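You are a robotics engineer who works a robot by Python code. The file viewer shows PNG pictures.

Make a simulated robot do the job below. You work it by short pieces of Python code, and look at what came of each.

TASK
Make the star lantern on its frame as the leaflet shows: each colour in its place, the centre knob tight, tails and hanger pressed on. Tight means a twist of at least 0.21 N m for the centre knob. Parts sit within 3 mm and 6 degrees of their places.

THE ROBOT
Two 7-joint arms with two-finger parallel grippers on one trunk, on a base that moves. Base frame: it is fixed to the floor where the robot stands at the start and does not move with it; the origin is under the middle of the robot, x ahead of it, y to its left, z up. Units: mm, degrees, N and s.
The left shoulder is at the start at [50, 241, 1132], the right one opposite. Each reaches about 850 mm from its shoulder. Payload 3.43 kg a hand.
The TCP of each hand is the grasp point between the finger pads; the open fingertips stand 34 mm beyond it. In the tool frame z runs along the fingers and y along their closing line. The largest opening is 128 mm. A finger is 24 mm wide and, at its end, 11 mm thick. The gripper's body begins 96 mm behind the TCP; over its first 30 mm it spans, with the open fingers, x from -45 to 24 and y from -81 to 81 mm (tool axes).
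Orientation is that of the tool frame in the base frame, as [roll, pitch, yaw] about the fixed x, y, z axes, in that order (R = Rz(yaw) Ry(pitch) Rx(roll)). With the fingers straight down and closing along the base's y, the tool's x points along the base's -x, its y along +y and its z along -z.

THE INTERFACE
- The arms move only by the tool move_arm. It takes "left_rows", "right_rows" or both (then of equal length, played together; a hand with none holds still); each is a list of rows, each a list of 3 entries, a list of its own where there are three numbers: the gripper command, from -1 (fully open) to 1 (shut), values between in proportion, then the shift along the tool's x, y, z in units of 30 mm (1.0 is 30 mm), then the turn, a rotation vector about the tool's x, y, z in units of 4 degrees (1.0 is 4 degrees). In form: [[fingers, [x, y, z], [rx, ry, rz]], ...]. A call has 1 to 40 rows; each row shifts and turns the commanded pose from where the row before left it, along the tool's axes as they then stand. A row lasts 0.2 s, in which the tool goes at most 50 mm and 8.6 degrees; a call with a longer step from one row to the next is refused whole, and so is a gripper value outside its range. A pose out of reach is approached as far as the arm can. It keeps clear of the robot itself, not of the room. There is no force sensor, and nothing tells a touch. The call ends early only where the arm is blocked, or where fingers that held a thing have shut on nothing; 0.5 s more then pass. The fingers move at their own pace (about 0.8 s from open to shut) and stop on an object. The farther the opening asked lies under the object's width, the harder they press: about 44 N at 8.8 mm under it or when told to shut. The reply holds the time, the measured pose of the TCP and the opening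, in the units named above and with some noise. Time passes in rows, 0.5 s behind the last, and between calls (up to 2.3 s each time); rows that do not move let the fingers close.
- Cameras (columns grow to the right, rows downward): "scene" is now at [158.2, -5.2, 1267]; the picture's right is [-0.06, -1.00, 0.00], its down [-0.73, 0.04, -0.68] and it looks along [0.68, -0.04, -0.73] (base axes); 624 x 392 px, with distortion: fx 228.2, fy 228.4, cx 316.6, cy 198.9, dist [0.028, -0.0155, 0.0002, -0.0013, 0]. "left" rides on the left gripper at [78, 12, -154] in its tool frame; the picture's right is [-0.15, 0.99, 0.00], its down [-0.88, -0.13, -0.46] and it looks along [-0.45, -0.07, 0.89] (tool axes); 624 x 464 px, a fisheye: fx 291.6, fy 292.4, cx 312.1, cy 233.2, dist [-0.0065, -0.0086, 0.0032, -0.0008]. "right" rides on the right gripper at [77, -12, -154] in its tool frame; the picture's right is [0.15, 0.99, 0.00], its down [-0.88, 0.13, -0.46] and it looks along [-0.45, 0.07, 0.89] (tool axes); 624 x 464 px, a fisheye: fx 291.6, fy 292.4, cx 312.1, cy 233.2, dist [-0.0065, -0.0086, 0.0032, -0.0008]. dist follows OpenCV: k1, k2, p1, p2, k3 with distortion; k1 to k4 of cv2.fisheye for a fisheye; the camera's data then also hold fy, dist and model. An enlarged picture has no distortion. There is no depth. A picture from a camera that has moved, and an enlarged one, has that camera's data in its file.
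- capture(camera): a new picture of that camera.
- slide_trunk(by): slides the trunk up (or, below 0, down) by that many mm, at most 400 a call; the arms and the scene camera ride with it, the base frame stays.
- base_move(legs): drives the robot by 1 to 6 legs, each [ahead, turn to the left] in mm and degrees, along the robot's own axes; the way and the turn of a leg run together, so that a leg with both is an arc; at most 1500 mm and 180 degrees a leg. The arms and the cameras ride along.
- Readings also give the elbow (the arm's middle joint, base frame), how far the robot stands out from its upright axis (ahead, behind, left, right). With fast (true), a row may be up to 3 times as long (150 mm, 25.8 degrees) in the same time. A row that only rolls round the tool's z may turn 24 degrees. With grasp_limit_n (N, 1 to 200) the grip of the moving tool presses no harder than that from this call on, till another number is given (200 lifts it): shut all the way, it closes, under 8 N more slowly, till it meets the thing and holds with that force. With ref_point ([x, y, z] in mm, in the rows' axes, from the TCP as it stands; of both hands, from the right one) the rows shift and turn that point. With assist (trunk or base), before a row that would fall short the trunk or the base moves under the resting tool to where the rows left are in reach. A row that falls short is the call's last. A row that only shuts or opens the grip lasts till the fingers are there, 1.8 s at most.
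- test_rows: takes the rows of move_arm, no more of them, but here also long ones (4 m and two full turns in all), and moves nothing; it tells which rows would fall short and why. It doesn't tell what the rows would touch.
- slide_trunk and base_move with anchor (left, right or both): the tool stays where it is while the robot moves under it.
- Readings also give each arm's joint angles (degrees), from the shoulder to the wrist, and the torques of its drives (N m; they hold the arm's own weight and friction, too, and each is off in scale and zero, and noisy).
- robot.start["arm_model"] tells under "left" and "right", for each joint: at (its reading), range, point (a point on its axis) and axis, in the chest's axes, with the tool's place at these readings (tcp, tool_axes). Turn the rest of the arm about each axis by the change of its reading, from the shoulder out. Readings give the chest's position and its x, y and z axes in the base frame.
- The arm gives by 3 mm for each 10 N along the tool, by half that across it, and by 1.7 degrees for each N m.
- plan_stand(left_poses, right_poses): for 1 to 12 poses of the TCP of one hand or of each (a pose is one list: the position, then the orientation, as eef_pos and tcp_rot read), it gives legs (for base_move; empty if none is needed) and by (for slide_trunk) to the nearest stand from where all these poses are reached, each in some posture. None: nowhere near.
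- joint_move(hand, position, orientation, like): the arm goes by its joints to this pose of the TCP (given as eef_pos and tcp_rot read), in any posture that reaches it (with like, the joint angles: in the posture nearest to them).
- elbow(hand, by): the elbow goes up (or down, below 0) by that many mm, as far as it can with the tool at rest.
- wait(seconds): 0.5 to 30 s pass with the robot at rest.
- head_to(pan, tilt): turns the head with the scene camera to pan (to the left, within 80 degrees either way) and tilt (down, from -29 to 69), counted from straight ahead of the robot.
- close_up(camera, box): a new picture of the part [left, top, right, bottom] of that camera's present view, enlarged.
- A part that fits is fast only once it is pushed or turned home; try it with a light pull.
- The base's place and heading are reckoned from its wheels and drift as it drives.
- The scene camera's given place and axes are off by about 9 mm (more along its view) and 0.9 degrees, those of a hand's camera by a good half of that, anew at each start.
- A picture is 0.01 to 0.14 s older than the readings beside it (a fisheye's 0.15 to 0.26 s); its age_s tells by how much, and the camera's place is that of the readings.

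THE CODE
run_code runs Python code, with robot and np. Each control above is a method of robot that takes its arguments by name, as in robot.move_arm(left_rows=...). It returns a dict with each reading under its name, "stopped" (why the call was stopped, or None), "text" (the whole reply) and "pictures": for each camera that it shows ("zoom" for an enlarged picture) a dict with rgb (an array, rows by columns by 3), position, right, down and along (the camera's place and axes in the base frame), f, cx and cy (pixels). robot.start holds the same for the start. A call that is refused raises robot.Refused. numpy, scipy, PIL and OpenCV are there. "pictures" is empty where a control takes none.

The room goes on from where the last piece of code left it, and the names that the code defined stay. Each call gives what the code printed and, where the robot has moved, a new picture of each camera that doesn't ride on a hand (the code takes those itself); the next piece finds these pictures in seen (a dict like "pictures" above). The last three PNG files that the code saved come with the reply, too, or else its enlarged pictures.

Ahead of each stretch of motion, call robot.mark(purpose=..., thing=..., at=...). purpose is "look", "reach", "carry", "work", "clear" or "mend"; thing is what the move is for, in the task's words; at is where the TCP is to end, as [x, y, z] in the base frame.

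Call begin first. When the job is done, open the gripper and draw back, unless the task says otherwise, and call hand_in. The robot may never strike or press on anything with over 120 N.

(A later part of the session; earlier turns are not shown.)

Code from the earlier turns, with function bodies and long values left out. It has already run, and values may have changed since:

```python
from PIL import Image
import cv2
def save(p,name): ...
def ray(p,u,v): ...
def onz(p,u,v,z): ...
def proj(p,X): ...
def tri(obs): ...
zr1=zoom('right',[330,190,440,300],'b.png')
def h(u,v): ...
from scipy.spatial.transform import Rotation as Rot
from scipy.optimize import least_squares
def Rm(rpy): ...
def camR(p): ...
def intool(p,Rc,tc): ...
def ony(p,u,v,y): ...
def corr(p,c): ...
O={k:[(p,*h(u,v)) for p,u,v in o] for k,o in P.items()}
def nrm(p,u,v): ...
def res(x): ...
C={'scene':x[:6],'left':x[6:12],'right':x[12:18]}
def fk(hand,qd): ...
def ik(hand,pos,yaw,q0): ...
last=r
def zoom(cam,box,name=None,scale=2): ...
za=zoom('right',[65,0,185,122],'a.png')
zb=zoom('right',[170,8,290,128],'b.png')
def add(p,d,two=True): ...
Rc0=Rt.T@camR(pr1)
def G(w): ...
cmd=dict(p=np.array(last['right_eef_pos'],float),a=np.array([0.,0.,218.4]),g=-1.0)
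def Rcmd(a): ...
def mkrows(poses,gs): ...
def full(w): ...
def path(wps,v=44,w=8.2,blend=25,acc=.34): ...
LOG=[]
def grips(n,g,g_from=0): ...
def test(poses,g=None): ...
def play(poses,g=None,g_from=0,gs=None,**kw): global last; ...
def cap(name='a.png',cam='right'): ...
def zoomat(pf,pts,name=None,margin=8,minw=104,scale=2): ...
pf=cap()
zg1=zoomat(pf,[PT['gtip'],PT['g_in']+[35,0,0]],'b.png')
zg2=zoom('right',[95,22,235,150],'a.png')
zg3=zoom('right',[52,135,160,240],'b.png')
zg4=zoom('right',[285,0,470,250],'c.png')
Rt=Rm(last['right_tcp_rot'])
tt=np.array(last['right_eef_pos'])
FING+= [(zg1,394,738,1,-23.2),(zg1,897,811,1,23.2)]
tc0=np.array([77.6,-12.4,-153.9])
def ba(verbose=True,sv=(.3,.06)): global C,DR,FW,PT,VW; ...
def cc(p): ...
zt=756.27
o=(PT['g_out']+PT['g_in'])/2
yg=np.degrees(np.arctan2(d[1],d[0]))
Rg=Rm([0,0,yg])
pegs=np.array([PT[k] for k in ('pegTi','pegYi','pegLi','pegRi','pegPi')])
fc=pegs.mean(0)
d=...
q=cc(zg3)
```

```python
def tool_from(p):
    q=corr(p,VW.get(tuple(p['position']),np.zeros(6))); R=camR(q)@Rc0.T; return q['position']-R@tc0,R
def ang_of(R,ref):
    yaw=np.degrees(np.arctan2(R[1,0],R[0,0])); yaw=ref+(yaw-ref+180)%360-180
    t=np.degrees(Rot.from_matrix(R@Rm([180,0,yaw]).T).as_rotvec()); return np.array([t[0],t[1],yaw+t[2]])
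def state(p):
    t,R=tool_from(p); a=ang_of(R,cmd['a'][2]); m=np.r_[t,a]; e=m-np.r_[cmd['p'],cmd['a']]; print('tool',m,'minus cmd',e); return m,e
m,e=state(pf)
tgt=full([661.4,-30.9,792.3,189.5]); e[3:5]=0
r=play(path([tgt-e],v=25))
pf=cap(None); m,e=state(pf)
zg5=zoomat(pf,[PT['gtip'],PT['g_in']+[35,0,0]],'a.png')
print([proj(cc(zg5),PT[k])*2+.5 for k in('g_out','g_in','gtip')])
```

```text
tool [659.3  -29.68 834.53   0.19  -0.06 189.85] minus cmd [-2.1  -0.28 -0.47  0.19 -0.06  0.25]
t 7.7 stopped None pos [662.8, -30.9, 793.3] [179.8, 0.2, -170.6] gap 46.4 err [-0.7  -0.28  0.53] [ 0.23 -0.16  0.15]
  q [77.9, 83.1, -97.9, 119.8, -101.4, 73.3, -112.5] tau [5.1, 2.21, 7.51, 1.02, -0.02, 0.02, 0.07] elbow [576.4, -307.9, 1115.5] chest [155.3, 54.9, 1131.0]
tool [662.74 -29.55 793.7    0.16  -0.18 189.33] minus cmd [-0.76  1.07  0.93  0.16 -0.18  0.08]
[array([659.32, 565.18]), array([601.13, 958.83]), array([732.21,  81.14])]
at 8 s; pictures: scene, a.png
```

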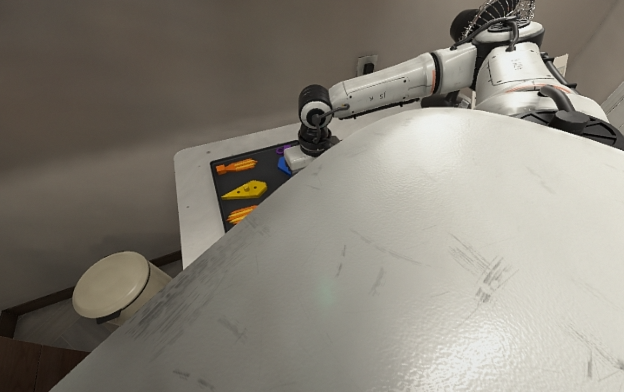

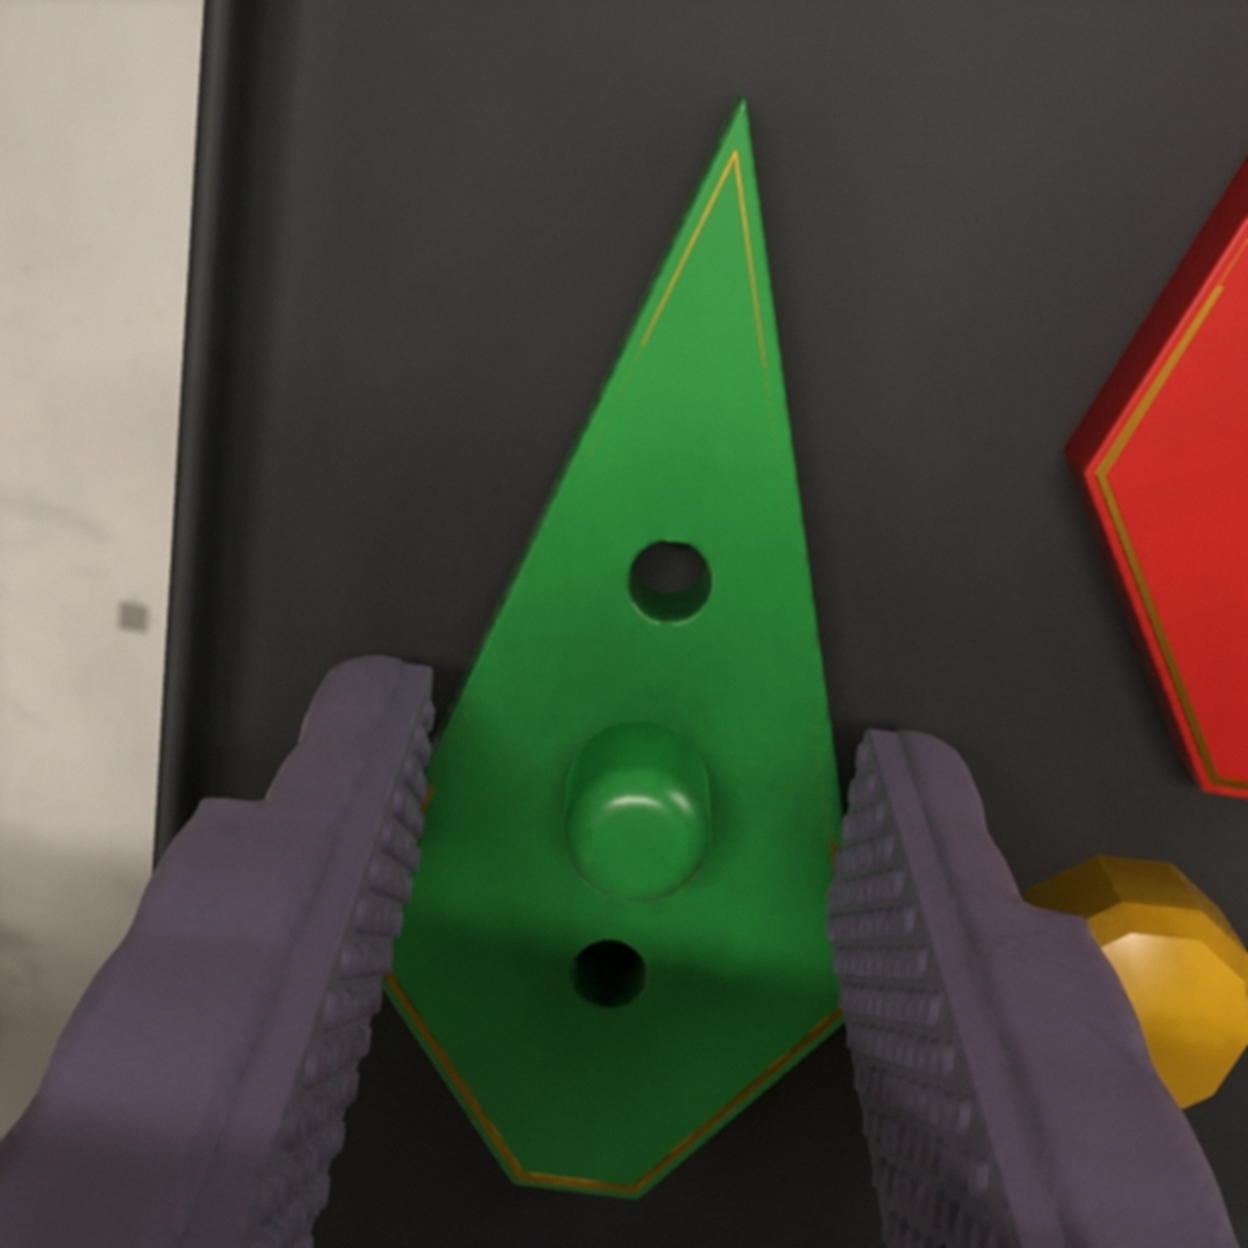

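```python
add(zg5,dict(g_out=(670,582),g_in=(608,973),gtip=(744,97)))
FING+= [(zg5,432,667,1,-23.2),(zg5,871,730,1,23.2)]
add(zg5,dict(spotC=(133,615),rc_in=(1083,473))); add(zg1,dict(spotC=(120,593),rc_in=(1048,454))); add(zr1,dict(spotC=(22,807),rc_in=(545,688))); add(zb,dict(rc_in=(722,902)))
ba(sv=(.55,.13))
pegs=np.array([PT[k] for k in ('pegTi','pegYi','pegLi','pegRi','pegPi')]); fc=pegs.mean(0)
fy=np.mean([np.degrees(np.arctan2(*(PT[k]-fc)[[1,0]]))%72 for k in PT if k[:3] in('peg','tab')]); print(fc,fy)
RF=Rm([0,0,fy]); zF=fc[2]-15.3
def fr(p,u,v,z=None):
    X=RF.T@(onz(cc(p),*h(u,v),zF if z is None else z)-fc); r_=np.hypot(*X[:2]); a=np.degrees(np.arctan2(X[1],X[0])); k=round(a/72)*72
    return 'r %.2f a %.2f along %.2f across %.2f  xy %.2f %.2f'%(r_,a,r_*np.cos(np.radians(a-k)),r_*np.sin(np.radians(a-k)),X[0],X[1])
for w in [(776,405),(877,508),(562,778),(656,862),(523,846),(616,923),(145,659),(330,721),(510,828),(660,966),(770,1106),(10,545)]: print(w,fr(zg2,*w))
for w in [(715,443),(756,451),(763,553),(725,548)]: print('tab',fr(zg2,*w,z=PT['tabL'][2]-.4))
for w in [(1020,1050),(1054,1050)][:0]: pass
print('tabH',fr(za,694,1147,z=PT['tabL'][2]))
```

```text
{'scene': array([ 0.86,  5.76, -5.22, -0.16,  0.44, -0.96]), 'left': array([-0.07,  1.7 ,  4.43,  0.05, -0.01,  0.32]), 'right': array([ 2.21,  5.15, -9.76, -0.36, -0.13,  0.05])} [11.71  1.01] [-1.62 -1.56  0.44] 43.8
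sd right [0.48 0.52 1.17 0.13 0.12 0.11]
[ 158.2   -5.2 1267. ] [ 0.01  0.03 -0.01 -0.01  0.02 -0.02]
[ 326.1  190.2 1181.3] [-0.    0.04  0.03  0.01 -0.    0.03]
[ 330.2 -180.6 1249.4] [ 0.03  0.11 -0.19 -0.    0.02  0.01]
[ 525.8  120.4 1249.8] [-0.25 -0.11 -0.02 -0.01 -0.02  0.04]
[584.8 -55.9 988.4] [ 0.91  0.35  0.1  -0.06 -0.01 -0.02]
[587.7 -54.8 947.3] [-0.27 -0.59  0.02  0.1  -0.01 -0.09]
g_out [638.1  -34.08 757.  ]; g_in [685.22 -26.25 757.  ]; r_in [610.4   34.55 756.98]; r_out [562.75  28.04 756.99]; p_in [571.51 159.73 756.98]; p_out [524.06 152.4  756.99]; ros [537.07 -58.6  756.93]; gtip [591.25 -41.88 757.  ]; gtipb [591.63 -41.54 745.37]; pegLo [ 636.   -216.57  779.07]; pegLi [ 678.1  -239.22  779.12]; pegRo [ 651.13 -323.4   779.06]; pegRi [ 685.52 -290.24  779.06]; tabL [ 571.55 -181.67  774.58]; pin1 [ 652.56 -211.15  762.52]; pin2 [ 640.29 -233.29  763.35]; pin3 [ 651.26 -305.99  762.06]; pin4 [ 667.83 -324.    763.72]; spotA [418.31 149.8  740.32]; boardc [ 549.49 -143.57  754.46]; tabR [ 598.26 -375.14  774.45]; pegYo [ 732.96 -170.01  779.08]; pegYi [ 724.7  -217.    779.08]; pegPo [ 756.42 -341.77  779.07]; pegPi [ 735.86 -299.12  779.09]; post [ 717.5  -260.25  799.87]; y_out [737.35 169.28 756.99]; y_in [742.82 121.72 756.99]; b_out [776.65   1.52 756.99]; b_in [822.47  16.03 756.99]; t1blk [671.56  98.62 760.49]; hblk [887.28  -1.45 761.09]; pegTi [ 760.15 -253.86  779.08]; pin5 [ 798.71 -262.87  760.83]; pin6 [ 793.9  -236.52  762.35]; spotC [665.33 -91.01 740.94]; rc_in [614.     3.74 756.96]; 
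big [('post', 3, 2.1)] fing [ 0.16 -0.62 -0.08 -0.27 -0.22  0.02  0.26  0.53  0.16  0.48  0.26  0.01 -0.02  0.19 -0.58 -0.12]
[ 716.87 -259.89  779.08] 7.888712158490372
(776, 405) r 175.91 a 146.21 along 175.78 across 6.80  xy -146.21 97.82
(877, 508) r 176.33 a 141.05 along 176.09 across -9.08  xy -137.12 110.85
(562, 778) r 111.66 a 147.60 along 111.44 across 7.01  xy -94.28 59.83
(656, 862) r 111.70 a 139.55 along 111.36 across -8.66  xy -85.00 72.46
(523, 846) r 98.35 a 148.11 along 98.10 across 7.05  xy -83.51 51.95
(616, 923) r 98.85 a 139.15 along 98.50 across -8.36  xy -74.77 64.66
(145, 659) r 98.94 a 179.43 along 80.62 across 57.36  xy -98.94 0.98
(330, 721) r 99.20 a 164.66 along 92.82 across 35.00  xy -95.66 26.24
(510, 828) r 99.47 a 149.54 along 99.01 across 9.60  xy -85.74 50.43
(660, 966) r 99.15 a 134.48 along 97.78 across -16.40  xy -69.46 70.74
(770, 1106) r 99.60 a 120.18 along 91.12 across -40.23  xy -50.07 86.10
(10, 545) r 110.88 a -172.89 along 97.08 across -53.57  xy -110.03 -13.73
tab r 168.04 a 145.66 along 167.96 across 4.88  xy -138.75 94.78
tab r 171.22 a 144.21 along 171.22 across 0.62  xy -138.89 100.14
tab r 162.03 a 142.00 along 161.93 across -5.66  xy -127.68 99.76
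tab r 158.60 a 143.38 along 158.60 across -1.72  xy -127.30 94.61
tabH r 163.30 a -0.23 along 163.30 across -0.64  xy 163.30 -0.64
at 8 s; pictures: none, as the robot has not moved
```

```python
m,e=state(pf)
o=(PT['g_out']+PT['g_in'])/2; off=Rcmd(m[3:]).T@(o-m[:3]); print('stud in tool',off); off[1]=0
def hold(n=1): return np.tile(np.r_[cmd['p'],cmd['a']],(n,1))
def slot(k,rad=67.8): 
    a=np.radians(fy+72*k); return np.array([fc[0]+rad*np.cos(a),fc[1]+rad*np.sin(a),zF+12])
r=play(hold(),1.0)
if 10<r['right_finger_gap']<19:
    yw=fy+144; t=slot(2)-Rm([180,0,yw])@off; print(t)
    robot.mark(purpose='carry',thing='green star point',at=t.tolist())
    bias=np.array([-1.,0,0])
    pp=path([[*cmd['p'][:2],865,cmd['a'][2]],[*(t-bias)[:2],865,yw],[*(t-bias)[:2],t[2]+23,yw]],v=38,blend=22)
    r=play(pp)
    pf=cap('a.png'); m,e=state(pf)
```

```text
tool [662.07 -30.07 793.26   0.08  -0.09 189.41] minus cmd [-1.44  0.56  0.49  0.08 -0.09  0.16]
stud in tool [ 0.49 -0.07 36.26]
t 8.6 stopped None pos [662.8, -30.9, 793.1] [179.8, 0.2, -170.6] gap 14.0 err [-0.7  -0.28  0.33] [ 0.23 -0.16  0.15]
  q [77.9, 83.1, -97.9, 119.8, -101.5, 73.3, -112.4] tau [5.57, 1.98, 7.43, 0.83, 0.02, 0.09, 0.0] elbow [576.4, -307.9, 1115.5] chest [155.3, 54.9, 1131.0]
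[ 657.49 -228.17  812.05]
t 11.0 stopped None pos [658.2, -228.8, 834.3] [-179.9, -0.1, 152.1] gap 14.0 err [-0.29 -0.63 -0.75] [-0.04  0.14  0.21]
  q [84.7, 117.4, -98.8, 118.8, -94.3, 77.1, -111.8] tau [-1.24, 1.34, 7.73, 0.13, -0.04, 0.0, -0.06] elbow [422.7, -401.1, 1139.8] chest [155.4, 55.0, 1130.4]
tool [ 659.78 -228.83  833.77    0.02    0.17  151.99] minus cmd [ 1.28 -0.66 -1.28  0.02  0.17  0.1 ]
at 11 s; pictures: scene, a.png
```

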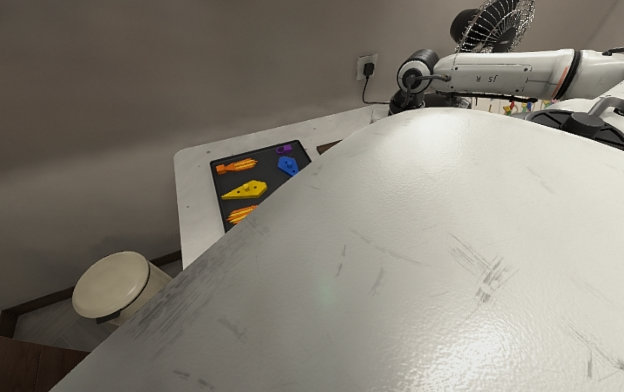

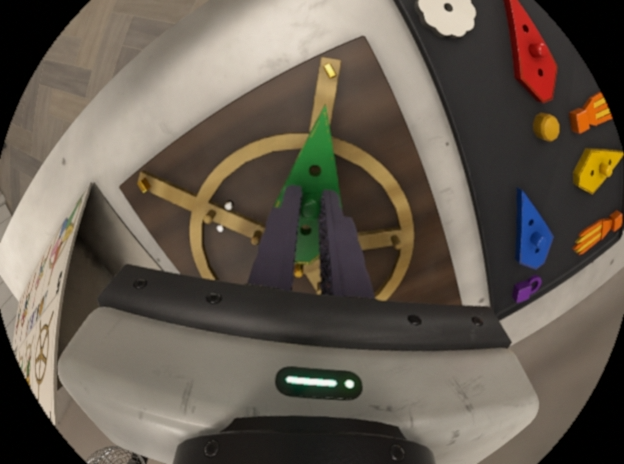

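```python
from scipy.ndimage import map_coordinates, gaussian_filter
def seg(a,b,step=2.0,trim=1.0):
    a=np.array(a,float);b=np.array(b,float);L=np.linalg.norm(b-a);T=(b-a)/L;n=max(2,int((L-2*trim)/step)+1)
    return np.array([np.r_[a+T*s,T] for s in np.linspace(trim,L-trim,n)])
def circ(c,r,z,n=24,a0=0,a1=360):
    a=np.radians(np.linspace(a0,a1,n,endpoint=(a1-a0)<360)); return np.stack([c[0]+r*np.cos(a),c[1]+r*np.sin(a),z+0*a,-np.sin(a),np.cos(a),0*a],1)
def xf(S,R,t): return np.c_[S[:,:3]@R.T+t,S[:,3:6]@R.T]
PLATE=np.array([[71.5,0],[-23.6,31.3],[-55.2,7.8],[-55.2,-7.8],[-23.6,-31.3]])
def prism(poly,z0,z1): return np.r_[np.c_[poly,np.full(len(poly),z0)],np.c_[poly,np.full(len(poly),z1)]]
def ngon(c,r,n=12): a=np.arange(n)*2*np.pi/n; return np.c_[c[0]+r*np.cos(a),c[1]+r*np.sin(a)]
def rect(x0,x1,y0,y1): return np.array([[x1,y0],[x1,y1],[x0,y1],[x0,y0]],float)
FD=dict(hw=7.9,ro=111.5,ri=99.2,end=176.)
def frame_edges(d=None):
    d=d or FD; S=[]
    for k in range(5):
        R=Rm([0,0,72*k]); A=[seg([29,-d['hw'],0],[96,-d['hw'],0],3),seg([96,d['hw'],0],[29,d['hw'],0],3)]
        if k in(0,2,3): A+=[seg([113,-d['hw'],0],[175,-d['hw'],0],2.5),seg([175,d['hw'],0],[113,d['hw'],0],2.5),seg([d['end'],-7,0],[d['end'],7,0],2)]
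        A+=[circ([0,0],d['ro'],0,36,6,66)]
        S.append(xf(np.concatenate(A),R,0))
    for j in range(24):
        a,b=np.radians([15*j+15,15*j]); s=seg([99.2*np.cos(a),99.2*np.sin(a),0],[99.2*np.cos(b),99.2*np.sin(b),0],3.5)
        an=np.degrees(np.arctan2(s[:,1],s[:,0]))%72; s[:,:2]*=d['ri']/99.2; S.append(s[(an>7)&(an<65)])
    return np.concatenate(S)
def Fpose(): return Rm([0,0,fy]),np.array([fc[0],fc[1],zF])
def frame_occ():
    R,t=Fpose(); L=[prism(ngon([0,0],4),0,36)]
    for k in range(5):
        c,s=np.cos(np.radians(72*k)),np.sin(np.radians(72*k))
        L+=[prism(ngon([r_*c,r_*s],4),0,15.3) for r_ in(43.8,91.7)]
        if k in(0,2,3): L+=[prism(ngon([165*c,165*s],6.5),0,11)]+[prism(ngon([80*c-sg*12.6*s,80*s+sg*12.6*c],4),-2,0) for sg in(1,-1)]
    return [l@R.T+t for l in L]
def hand_occ(p,gap):
    t,R=tool_from(p); L=[]
    for sg in(1,-1):
        L.append(np.array([[x,sg*(gap/2+y),z] for x in(-12.3,12.3) for y,z in[(0,34),(11.5,34),(0,-90),(19,-10),(22,-90)]]))
    L.append(np.array([[x,y,z] for x,z in[(25,-96),(-45,-96),(25,-120)] for y in(-95,95)]))
    return [l@R.T+t for l in L]
PLACED=[]
def plate_occ(R,t): return [prism(PLATE,-12,0)@R.T+t,prism(ngon([0,0],8.3),0,16)@R.T+t]
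def pp_(q,X):
    c=(X-q['position'])@np.stack([q['right'],q['down'],q['along']],1); return c[:,:2]/np.maximum(c[:,2:],1e-3)*q['f']+[q['cx'],q['cy']]
def mask_of(q,occ,grow=5):
    m=np.zeros(q['rgb'].shape[:2],np.uint8)
    for l in occ: cv2.fillConvexPoly(m,cv2.convexHull(np.clip(pp_(q,l),-2e4,2e4).astype(np.int32)),1)
    return cv2.dilate(m,np.ones((2*grow+1,2*grow+1),np.uint8))
def find(q,S,mask,rng,thr=2.5):
    if '_g' not in q['_c']: q['_c']['_g']=gaussian_filter(q['rgb'].astype(float),(.8,.8,0))
    im=q['_c']['_g']; H,W=mask.shape
    uv=pp_(q,S[:,:3]); tg=pp_(q,S[:,:3]+.1*S[:,3:6])-uv; tg/=np.linalg.norm(tg,axis=1,keepdims=True); n=np.c_[-tg[:,1],tg[:,0]]
    ok=(uv[:,0]>rng+2)&(uv[:,0]<W-rng-3)&(uv[:,1]>rng+2)&(uv[:,1]<H-rng-3); ok[ok]=mask[uv[ok,1].astype(int),uv[ok,0].astype(int)]==0
    idx=np.where(ok)[0]; s=np.arange(-rng-.5,rng+.6,.25)
    if len(idx)==0: return idx,np.zeros((0,2)),np.zeros((0,2))
    prof=0
    for w in(-1.5,0,1.5):
        P_=uv[idx,None]+s[None,:,None]*n[idx,None]+w*tg[idx,None]
        prof=prof+np.stack([map_coordinates(im[...,c],[P_[...,1],P_[...,0]],order=1,mode='nearest') for c in range(3)],-1)/3
    g=np.linalg.norm(prof[:,4:]-prof[:,:-4],axis=-1); s2=s[2:-2]; j=(g*np.exp(-.5*(s2/(1.3*rng))**2)).argmax(1)
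    good=(g[np.arange(len(j)),j]>thr)&(j>0)&(j<len(s2)-1); idx=idx[good]
    return idx,uv[idx]+s2[j[good],None]*n[idx],n[idx]
def overlay(q,sets,name,scale=2):
    im=cv2.resize(q['rgb'],None,fx=scale,fy=scale,interpolation=cv2.INTER_CUBIC)
    for X,col in sets:
        for u,v in pp_(q,np.atleast_2d(X)[:,:3]):
            if abs(u)<3000 and abs(v)<3000: cv2.circle(im,(int(round(((u+.5)*scale-.5)*16)),int(round(((v+.5)*scale-.5)*16))),22,col,-1,cv2.LINE_AA,4)
    Image.fromarray(im).save(name)
def facing(q,S):
    out=np.cross(S[:,3:6],[0,0,1]); d=q['position']-S[:,:3]; return np.sum(out*d,1)/d[:,2]
def localize(zs,occf,rngs=(9,5,3,2),extra=None):
    key=tuple(zs[0]['position']); VW.setdefault(key,np.zeros(6)); S0=xf(frame_edges(),*Fpose())
    if extra is not None: S0=np.r_[S0,extra]
    for z in zs: z.setdefault('_c',{})
    for rng in rngs:
        M=[]
        for z in zs:
            q=cc(z); f_=facing(q,S0); S=S0.copy(); low=(f_>0)&(f_<.12); S=S[~low]
            idx,uv,n=find(q,S,mask_of(q,occf(z)),rng); M.append((z,S[idx,:3],uv,n))
        def res(v):
            return np.concatenate([np.sum((pp_(corr(z,C['right']+v),X)-uv)*n,1)/z['f']*800 for z,X,uv,n in M]+[2*v/np.repeat([.6,.14],3)])
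        s=least_squares(res,VW[key],loss='soft_l1',f_scale=.7); VW[key]=s.x
    print('view corr',s.x,'n',len(s.fun)-6,'mad px',np.median(abs(s.fun[:-6])).round(2)); return M
def fitobj(zs,Sf,R0,t0,occf,sig,rngs=(10,6,3,2),thr=2.5):
    x=np.zeros(6); sig=np.array(sig,float)
    for z in zs: z.setdefault('_c',{})
    def pose(x): return Rot.from_rotvec(np.radians(x[3:])).as_matrix()@R0,t0+x[:3]
    for rng in rngs:
        M=[]; R,t=pose(x)
        for z in zs:
            q=cc(z); S=Sf(R.T@(q['position']-t)); idx,uv,n=find(q,xf(S,R,t),mask_of(q,occf(z)),rng,thr); M.append((q,S[idx,:3],uv,n))
        def res(x):
            R,t=pose(x); return np.concatenate([np.sum((pp_(q,X@R.T+t)-uv)*n,1)/q['f']*800 for q,X,uv,n in M]+[1.5*x/sig])
        s=least_squares(res,x,loss='soft_l1',f_scale=.7); x=s.x
    print('obj corr',x,'n',len(s.fun)-6,'mad px',np.median(abs(s.fun[:-6])).round(2)); return pose(x)
def sil(poly,z0,z1,cam,step=2,trim=1.5):
    L=[]
    for a,b in zip(poly,np.roll(poly,-1,0)):
        d=b-a; f_=np.dot([d[1],-d[0]],cam[:2]-a); z=z0 if f_>0 else z1; L.append(seg([*a,z],[*b,z],step,trim))
    return np.concatenate(L)
def plate_S(cam): return np.concatenate([sil(PLATE,-11.7,0,cam),circ([23.9,0],4.5,0,30),circ([-23.9,0],4.5,0,30)])
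zA=zoom('right',[185,50,420,300]); zB=zoom('right',[265,100,355,270]); zC=zoom('right',[130,150,290,290])
def held(z,off,dyaw):
    t,R=tool_from(z); return R@Rm([180,0,0])@Rm([0,0,dyaw]),t+R@off
gap=last['right_finger_gap']
occf=lambda z: hand_occ(z,gap)+frame_occ()+PLACED+plate_occ(*held(z,off,0))
M=localize([zA,zB,zC],occf)
Rp,tp=fitobj([zB],plate_S,*held(zB,off,0),lambda z:hand_occ(z,gap),[2,1,1,1,2,3])
print(tp,Rot.from_matrix(Rp).as_euler('xyz',degrees=True),'slot',slot(2),fy+144)
SF=xf(frame_edges(),*Fpose()); PK=np.array([PT[k] for k in PT if k[:3] in('peg','tab','pos')])
overlay(cc(zA),[(SF,(255,0,0)),(PK,(0,0,255))],'a.png')
overlay(cc(zB),[(SF,(255,0,0)),(xf(plate_S(Rp.T@(cc(zB)['position']-tp)),Rp,tp),(255,255,255)),(PK,(0,0,255))],'b.png')
```

```text
view corr [ 0.34  1.5  -5.45  0.11 -0.05 -0.16] n 447 mad px 0.21
obj corr [-0.11 -0.21  0.71  0.24  0.59  0.01] n 124 mad px 0.16
[ 657.75 -228.19  803.6 ] [  0.26  -0.89 152.12] slot [ 657.07 -227.94  775.78] 151.88871215849036
at 11 s; pictures: a.png, b.png
```

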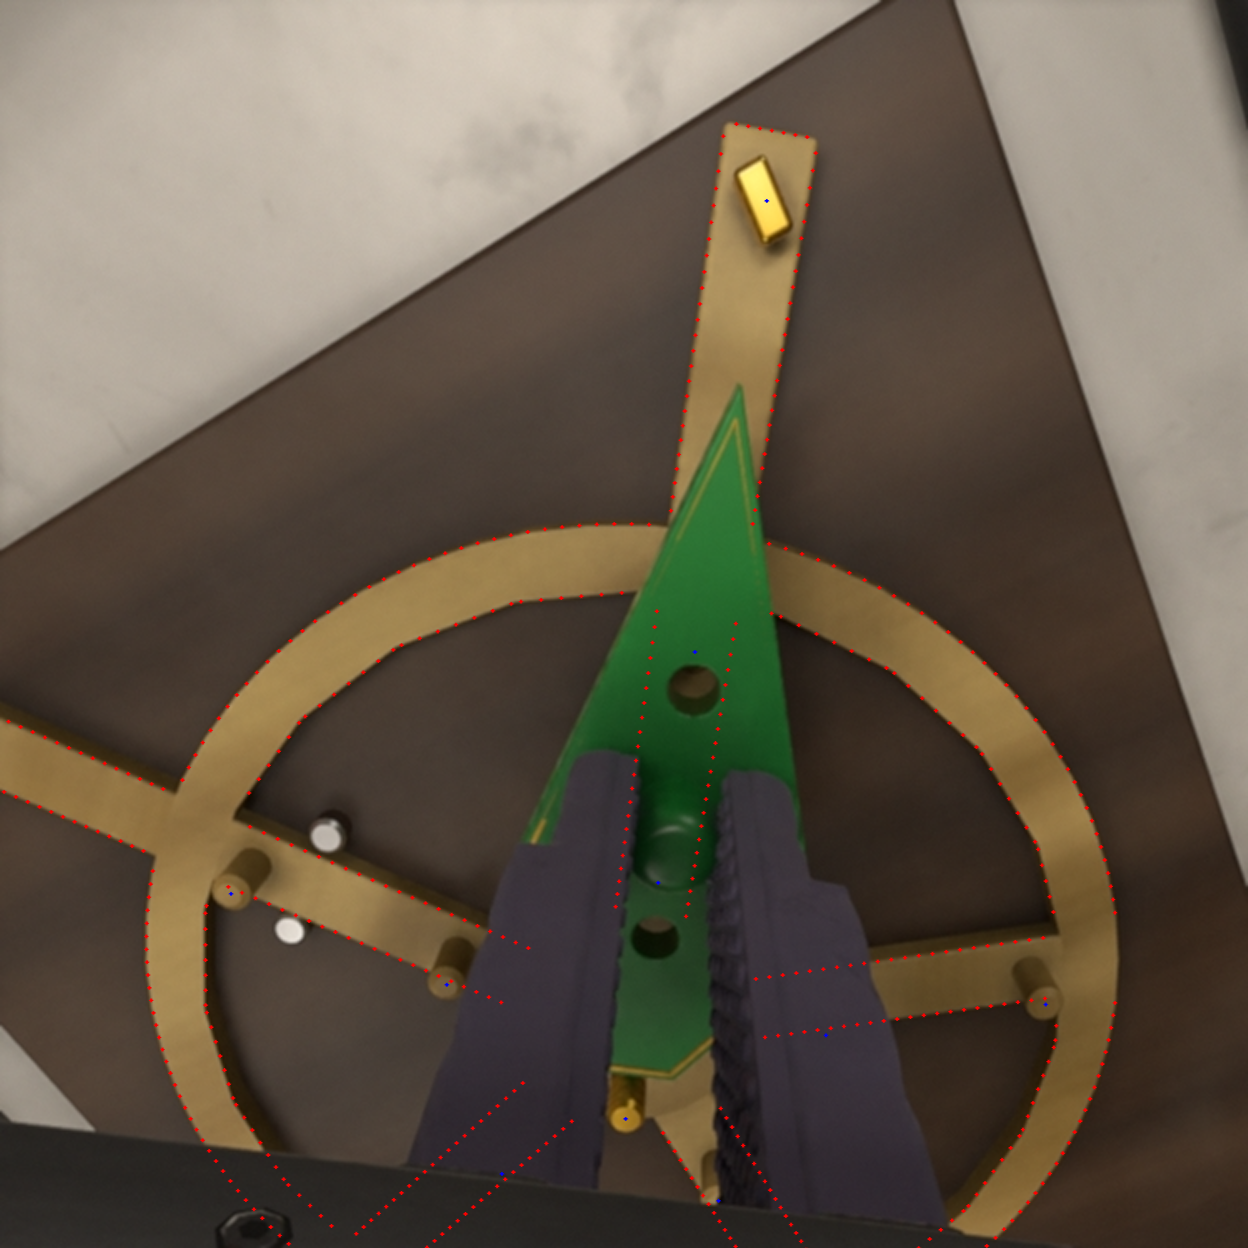

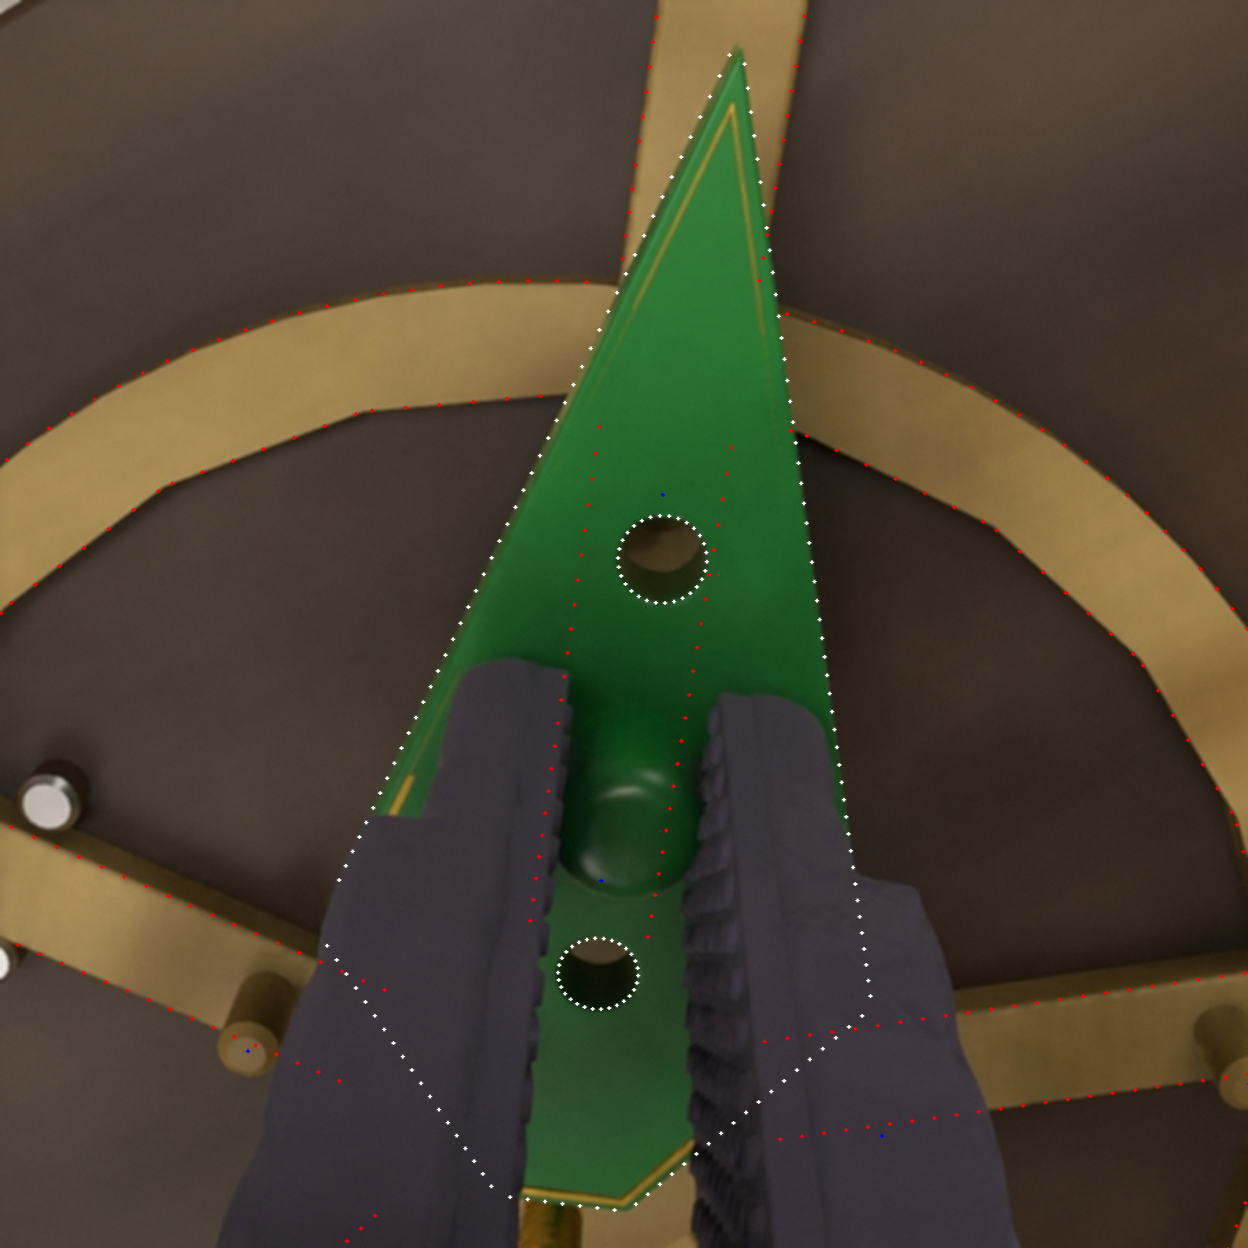

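```python
PK=np.array([PT[k] for k in PT])
zD=zoom('right',[500,185,565,305]); overlay(cc(zD),[(PK,(255,255,255))],'a.png')
zE=zoom('right',[415,0,500,110]); overlay(cc(zE),[(PK,(0,0,255))],'b.png')
for ps,r_ in LOG:
    Rch=np.array(r_['chest axes']).T; print(Rch@fk('right',r_['right_joint angles'])[0]+r_['chest position']-r_['right_eef_pos'])
```

```text
[-0.29 -0.56 -0.78]
[-1.41 -0.24 -1.64]
[-1.02 -0.32 -1.44]
[ 0.97 -0.32 -0.44]
at 11 s; pictures: a.png, b.png
```

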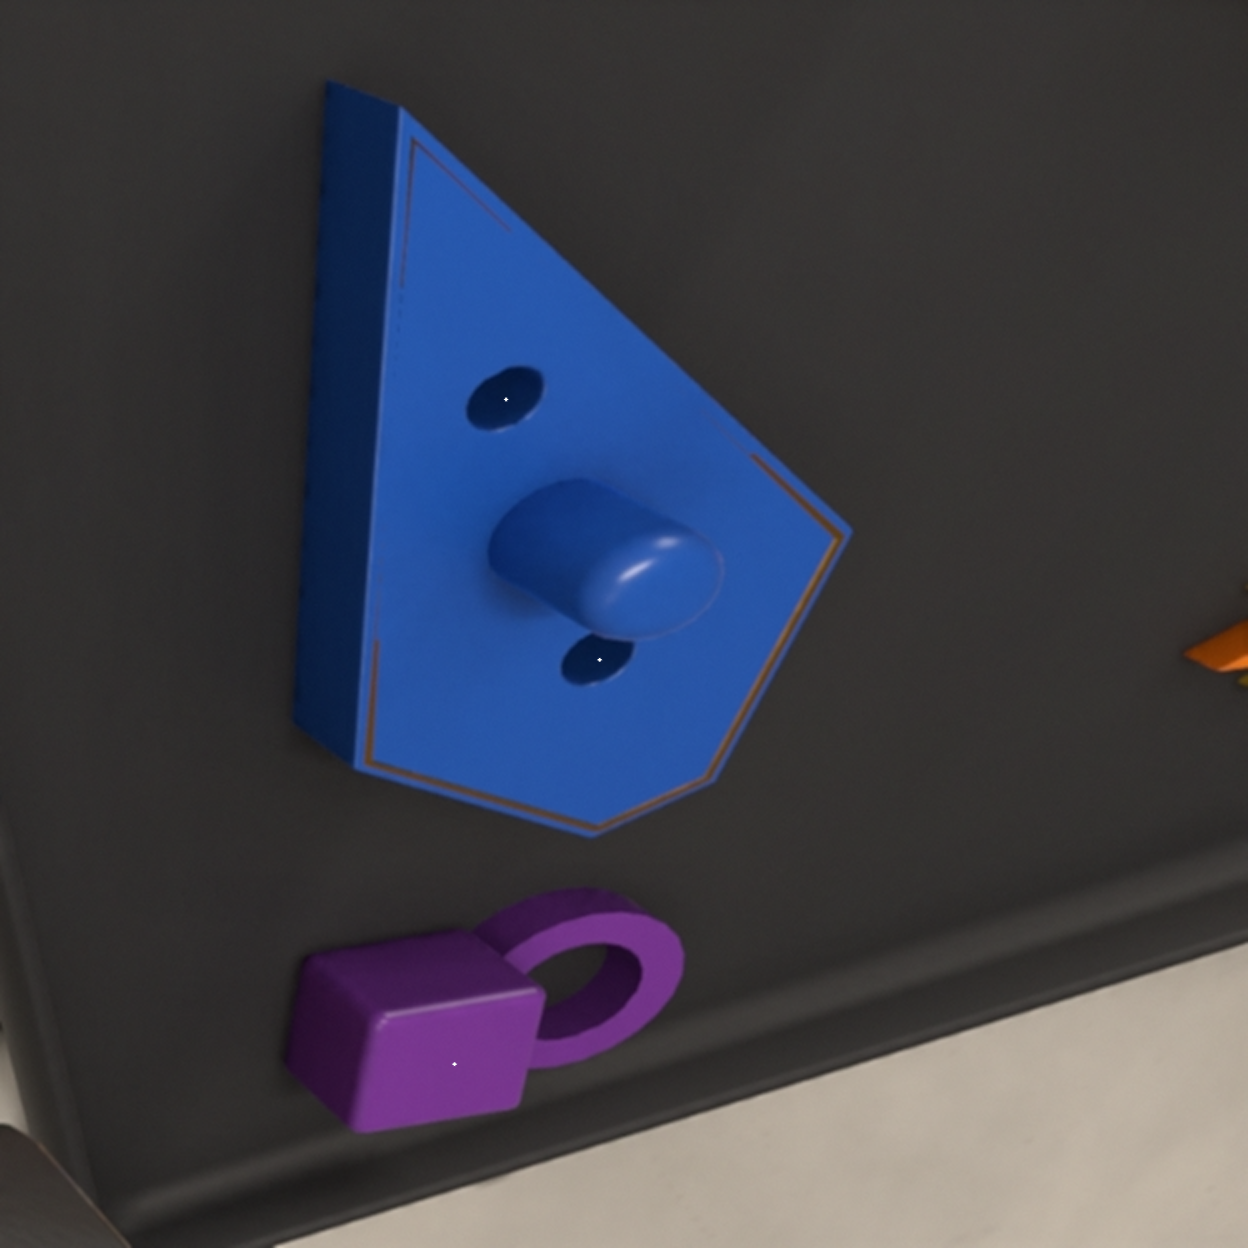

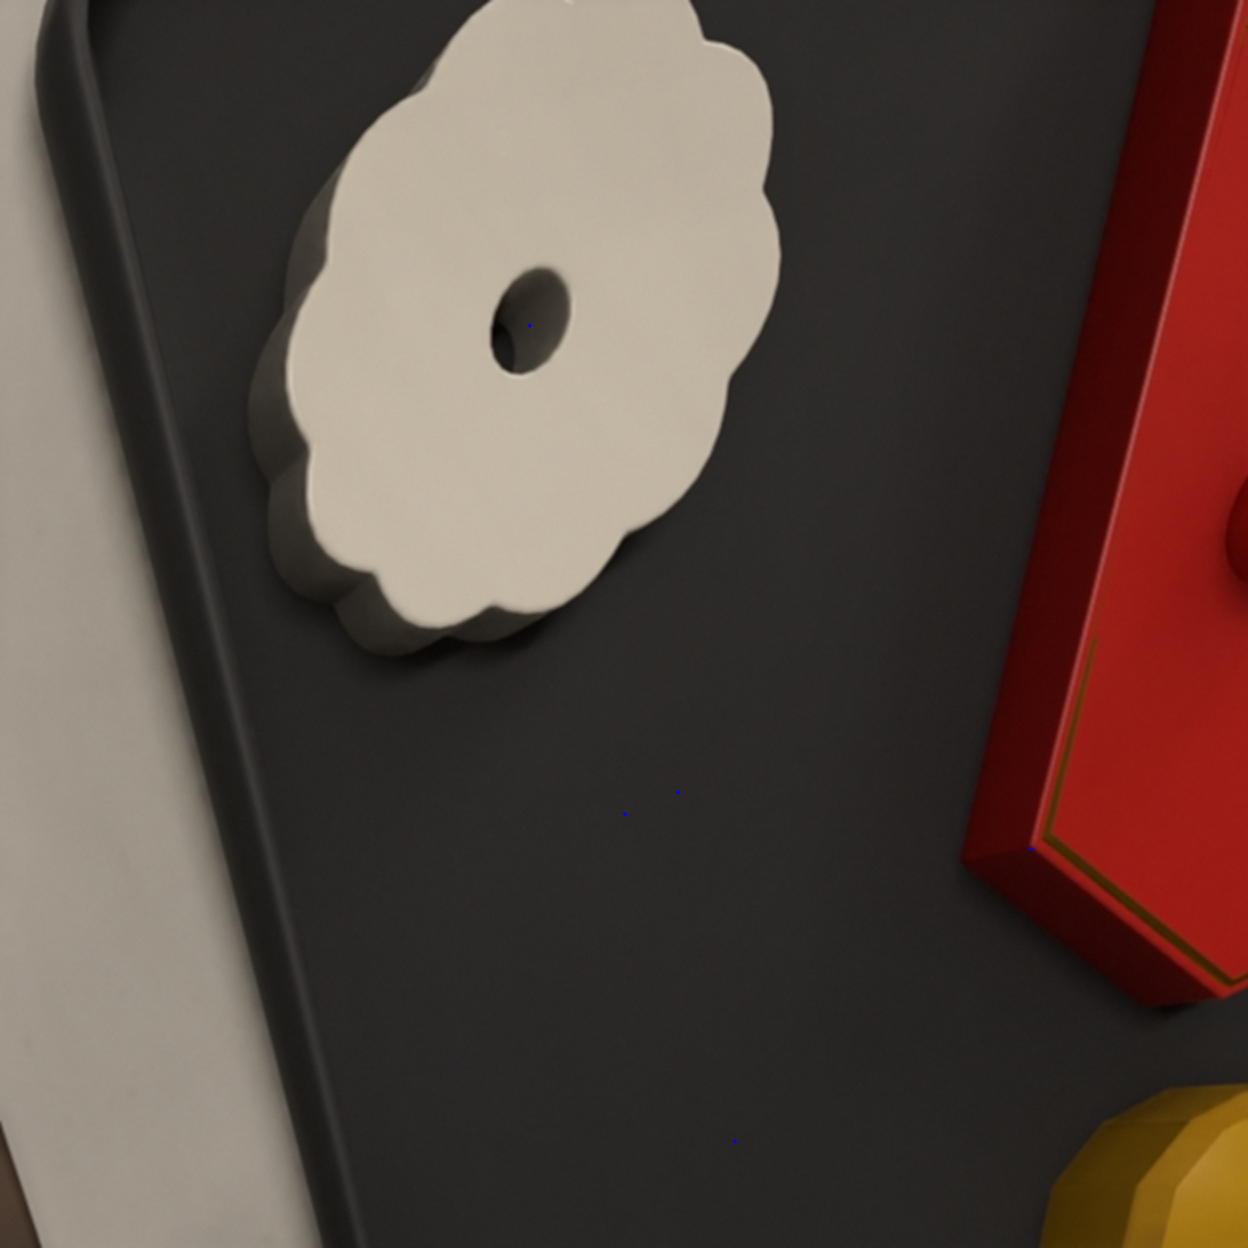

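```python
def cur(): return np.r_[cmd['p'],cmd['a']]
def delta_to(Rp,tp,Rd,td,ttool,tiltgain=.5):
    w=Rot.from_matrix(Rd@Rp.T).as_rotvec(); w[:2]*=tiltgain; dR=Rot.from_rotvec(w).as_matrix()
    return np.r_[td+dR@(ttool-tp)-ttool,np.degrees(w)]
def measure_plate(k,off,dyaw,pic=True):
    global pf,zA,zB,zC,zD
    pf=cap(None); gap=last['right_finger_gap']
    zA=zoom('right',[185,50,420,300]); zB=zoom('right',[265,100,355,290]); zC=zoom('right',[130,120,290,290]); zD=zoom('right',[340,120,490,300])
    key=tuple(zA['position']); VW.setdefault(key,VLAST.copy())
    occf=lambda z: hand_occ(z,gap)+frame_occ()+PLACED+plate_occ(*held(z,off,dyaw))
    localize([zA],occf,rngs=(18,12,7)); localize([zA,zB,zC,zD],occf); VLAST[:]=VW[key]
    Rp,tp=fitobj([zB],plate_S,*held(zB,off,dyaw),lambda z:hand_occ(z,gap),[2,1,1,1,2,3],rngs=(16,10,6,3,2))
    eu=Rot.from_matrix(Rp).as_euler('xyz',degrees=True)
    print('plate minus slot',tp-slot(k),'tilt',eu[:2],'yaw',round((eu[2]-fy-72*k+180)%360-180,2))
    SF=xf(frame_edges(),*Fpose())
    if pic: overlay(cc(zA),[(SF,(255,0,0)),(xf(plate_S(Rp.T@(cc(zA)['position']-tp)),Rp,tp),(255,255,255))],'a.png')
    return Rp,tp
VLAST=VW[tuple(zA['position'])].copy()
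d=delta_to(Rp,tp,Rm([0,0,fy+144]),slot(2)+[0,0,.3],tool_from(zB)[0]); print(d)
r=play(path([cur()+d],v=9,acc=.5))
Rp,tp=measure_plate(2,off,0)
```

```text
[ -0.97   0.3  -27.51  -0.1   -0.46  -0.23]
t 12.1 stopped None pos [656.9, -229.5, 812.8] [-179.9, 0.4, 151.7] gap 14.0 err [-0.62 -1.63  5.27] [-0.18  0.15  0.04]
  q [84.7, 116.2, -103.6, 118.4, -97.3, 72.8, -110.1] tau [-2.39, -0.67, 4.41, 1.52, 0.72, -1.04, 0.09] elbow [426.3, -401.6, 1136.2] chest [154.1, 54.3, 1130.4]
view corr [ 0.61 -0.19  0.03  0.25  0.01 -0.16] n 194 mad px 0.34
view corr [ 0.77 -0.24  0.04  0.24 -0.03 -0.19] n 510 mad px 0.24
obj corr [ 0.4  -0.44  0.3   2.87  0.73  0.1 ] n 118 mad px 0.22
plate minus slot [0.59 0.46 0.27] tilt [-1.8 -1.6] yaw 0.06
at 12 s; pictures: scene, a.png
```

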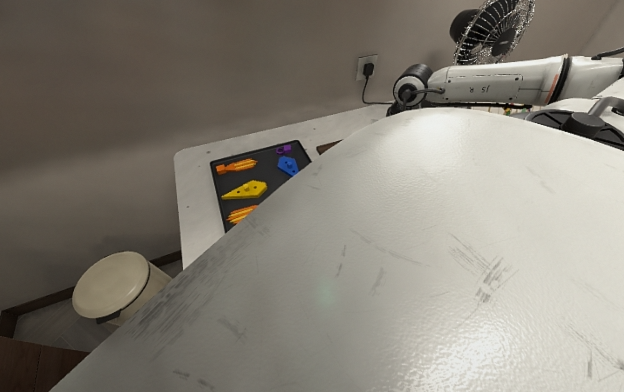

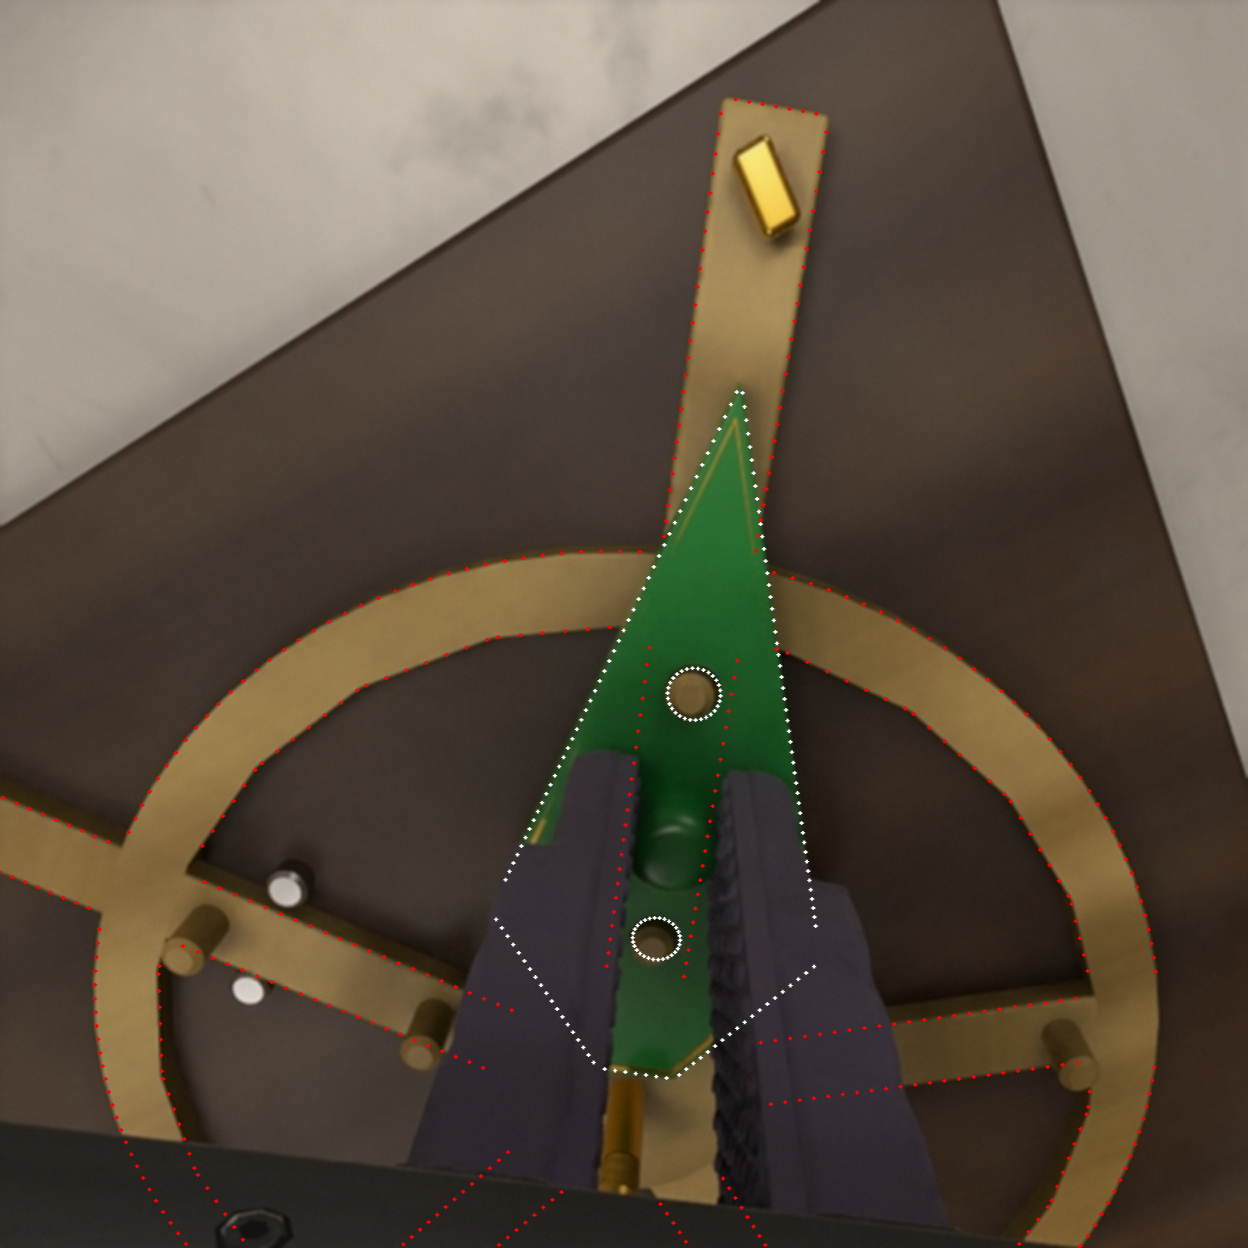

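```python
add(zA,dict(pegRo=(181,956),pegRi=(419,1054),pegYo=(1078,1075),tabL=(767,186),pin3=(286,891),pin4=(247,991)))
PLACED+=plate_occ(Rm([0,0,fy+144]),slot(2))
def settle(pp):
    pp=np.r_[cur()[None],pp]; return np.r_[pp[1:-1],[pp[-1]+.15*(pp[-2]-pp[-1])],[pp[-1]]]
robot.mark(purpose='clear',thing='green star point',at=[657,-228,860])
c=cur()+[0,0,4.5,0,0,0]
r=play(np.array([c,c]),gs=[1.0,G(40)])
oy=(PT['y_out']+PT['y_in'])/2; d=PT['y_out']-PT['y_in']; yy=np.degrees(np.arctan2(d[1],d[0])); print(oy,yy)
if r['right_finger_gap']>30:
    robot.mark(purpose='reach',thing='yellow star point',at=[*oy[:2],793])
    pp=settle(path([[*cmd['p'][:2],865,cmd['a'][2]],[*oy[:2],865,yy],[*oy[:2],822,yy]]))
    r=play(np.r_[pp,pp[-1:]])
    pf=cap('a.png'); m,e=state(pf); print(pf['age_s'])
    zB=zoom('right',[250,95,370,265],'b.png'); print([proj(cc(zB),PT[k])*2+.5 for k in('y_out','y_in')])
```

```text
t 13.0 stopped None pos [656.7, -227.7, 809.8] [179.7, 0.4, 151.7] gap 40.3 err [-0.82  0.17 -2.23] [ 0.17 -0.04  0.04]
  q [84.7, 116.7, -103.6, 118.9, -97.3, 72.3, -110.1] tau [-0.97, 1.8, 7.55, 0.48, 0.04, 0.02, -0.05] elbow [425.4, -403.1, 1138.4] chest [155.4, 55.5, 1131.3]
[740.08 145.5  756.99] 96.54957419684798
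t 16.3 stopped None pos [741.2, 142.9, 823.5] [-180.0, -0.3, 96.8] gap 40.3 err [ 1.12 -2.6   1.5 ] [0.3  0.03 0.25]
  q [83.6, 49.0, -93.7, 86.4, -93.5, 81.0, -20.4] tau [12.67, 0.02, 8.23, 0.05, 0.04, 0.04, -0.04] elbow [651.3, -139.2, 1107.2] chest [154.7, 54.0, 1131.0]
tool [742.06 143.9  822.69   0.28   0.12  96.63] minus cmd [ 1.98 -1.6   0.69  0.28  0.12  0.08]
0.205
[array([648.63, 521.19]), array([592.36, 896.42])]
at 16 s; pictures: scene, a.png, b.png
```

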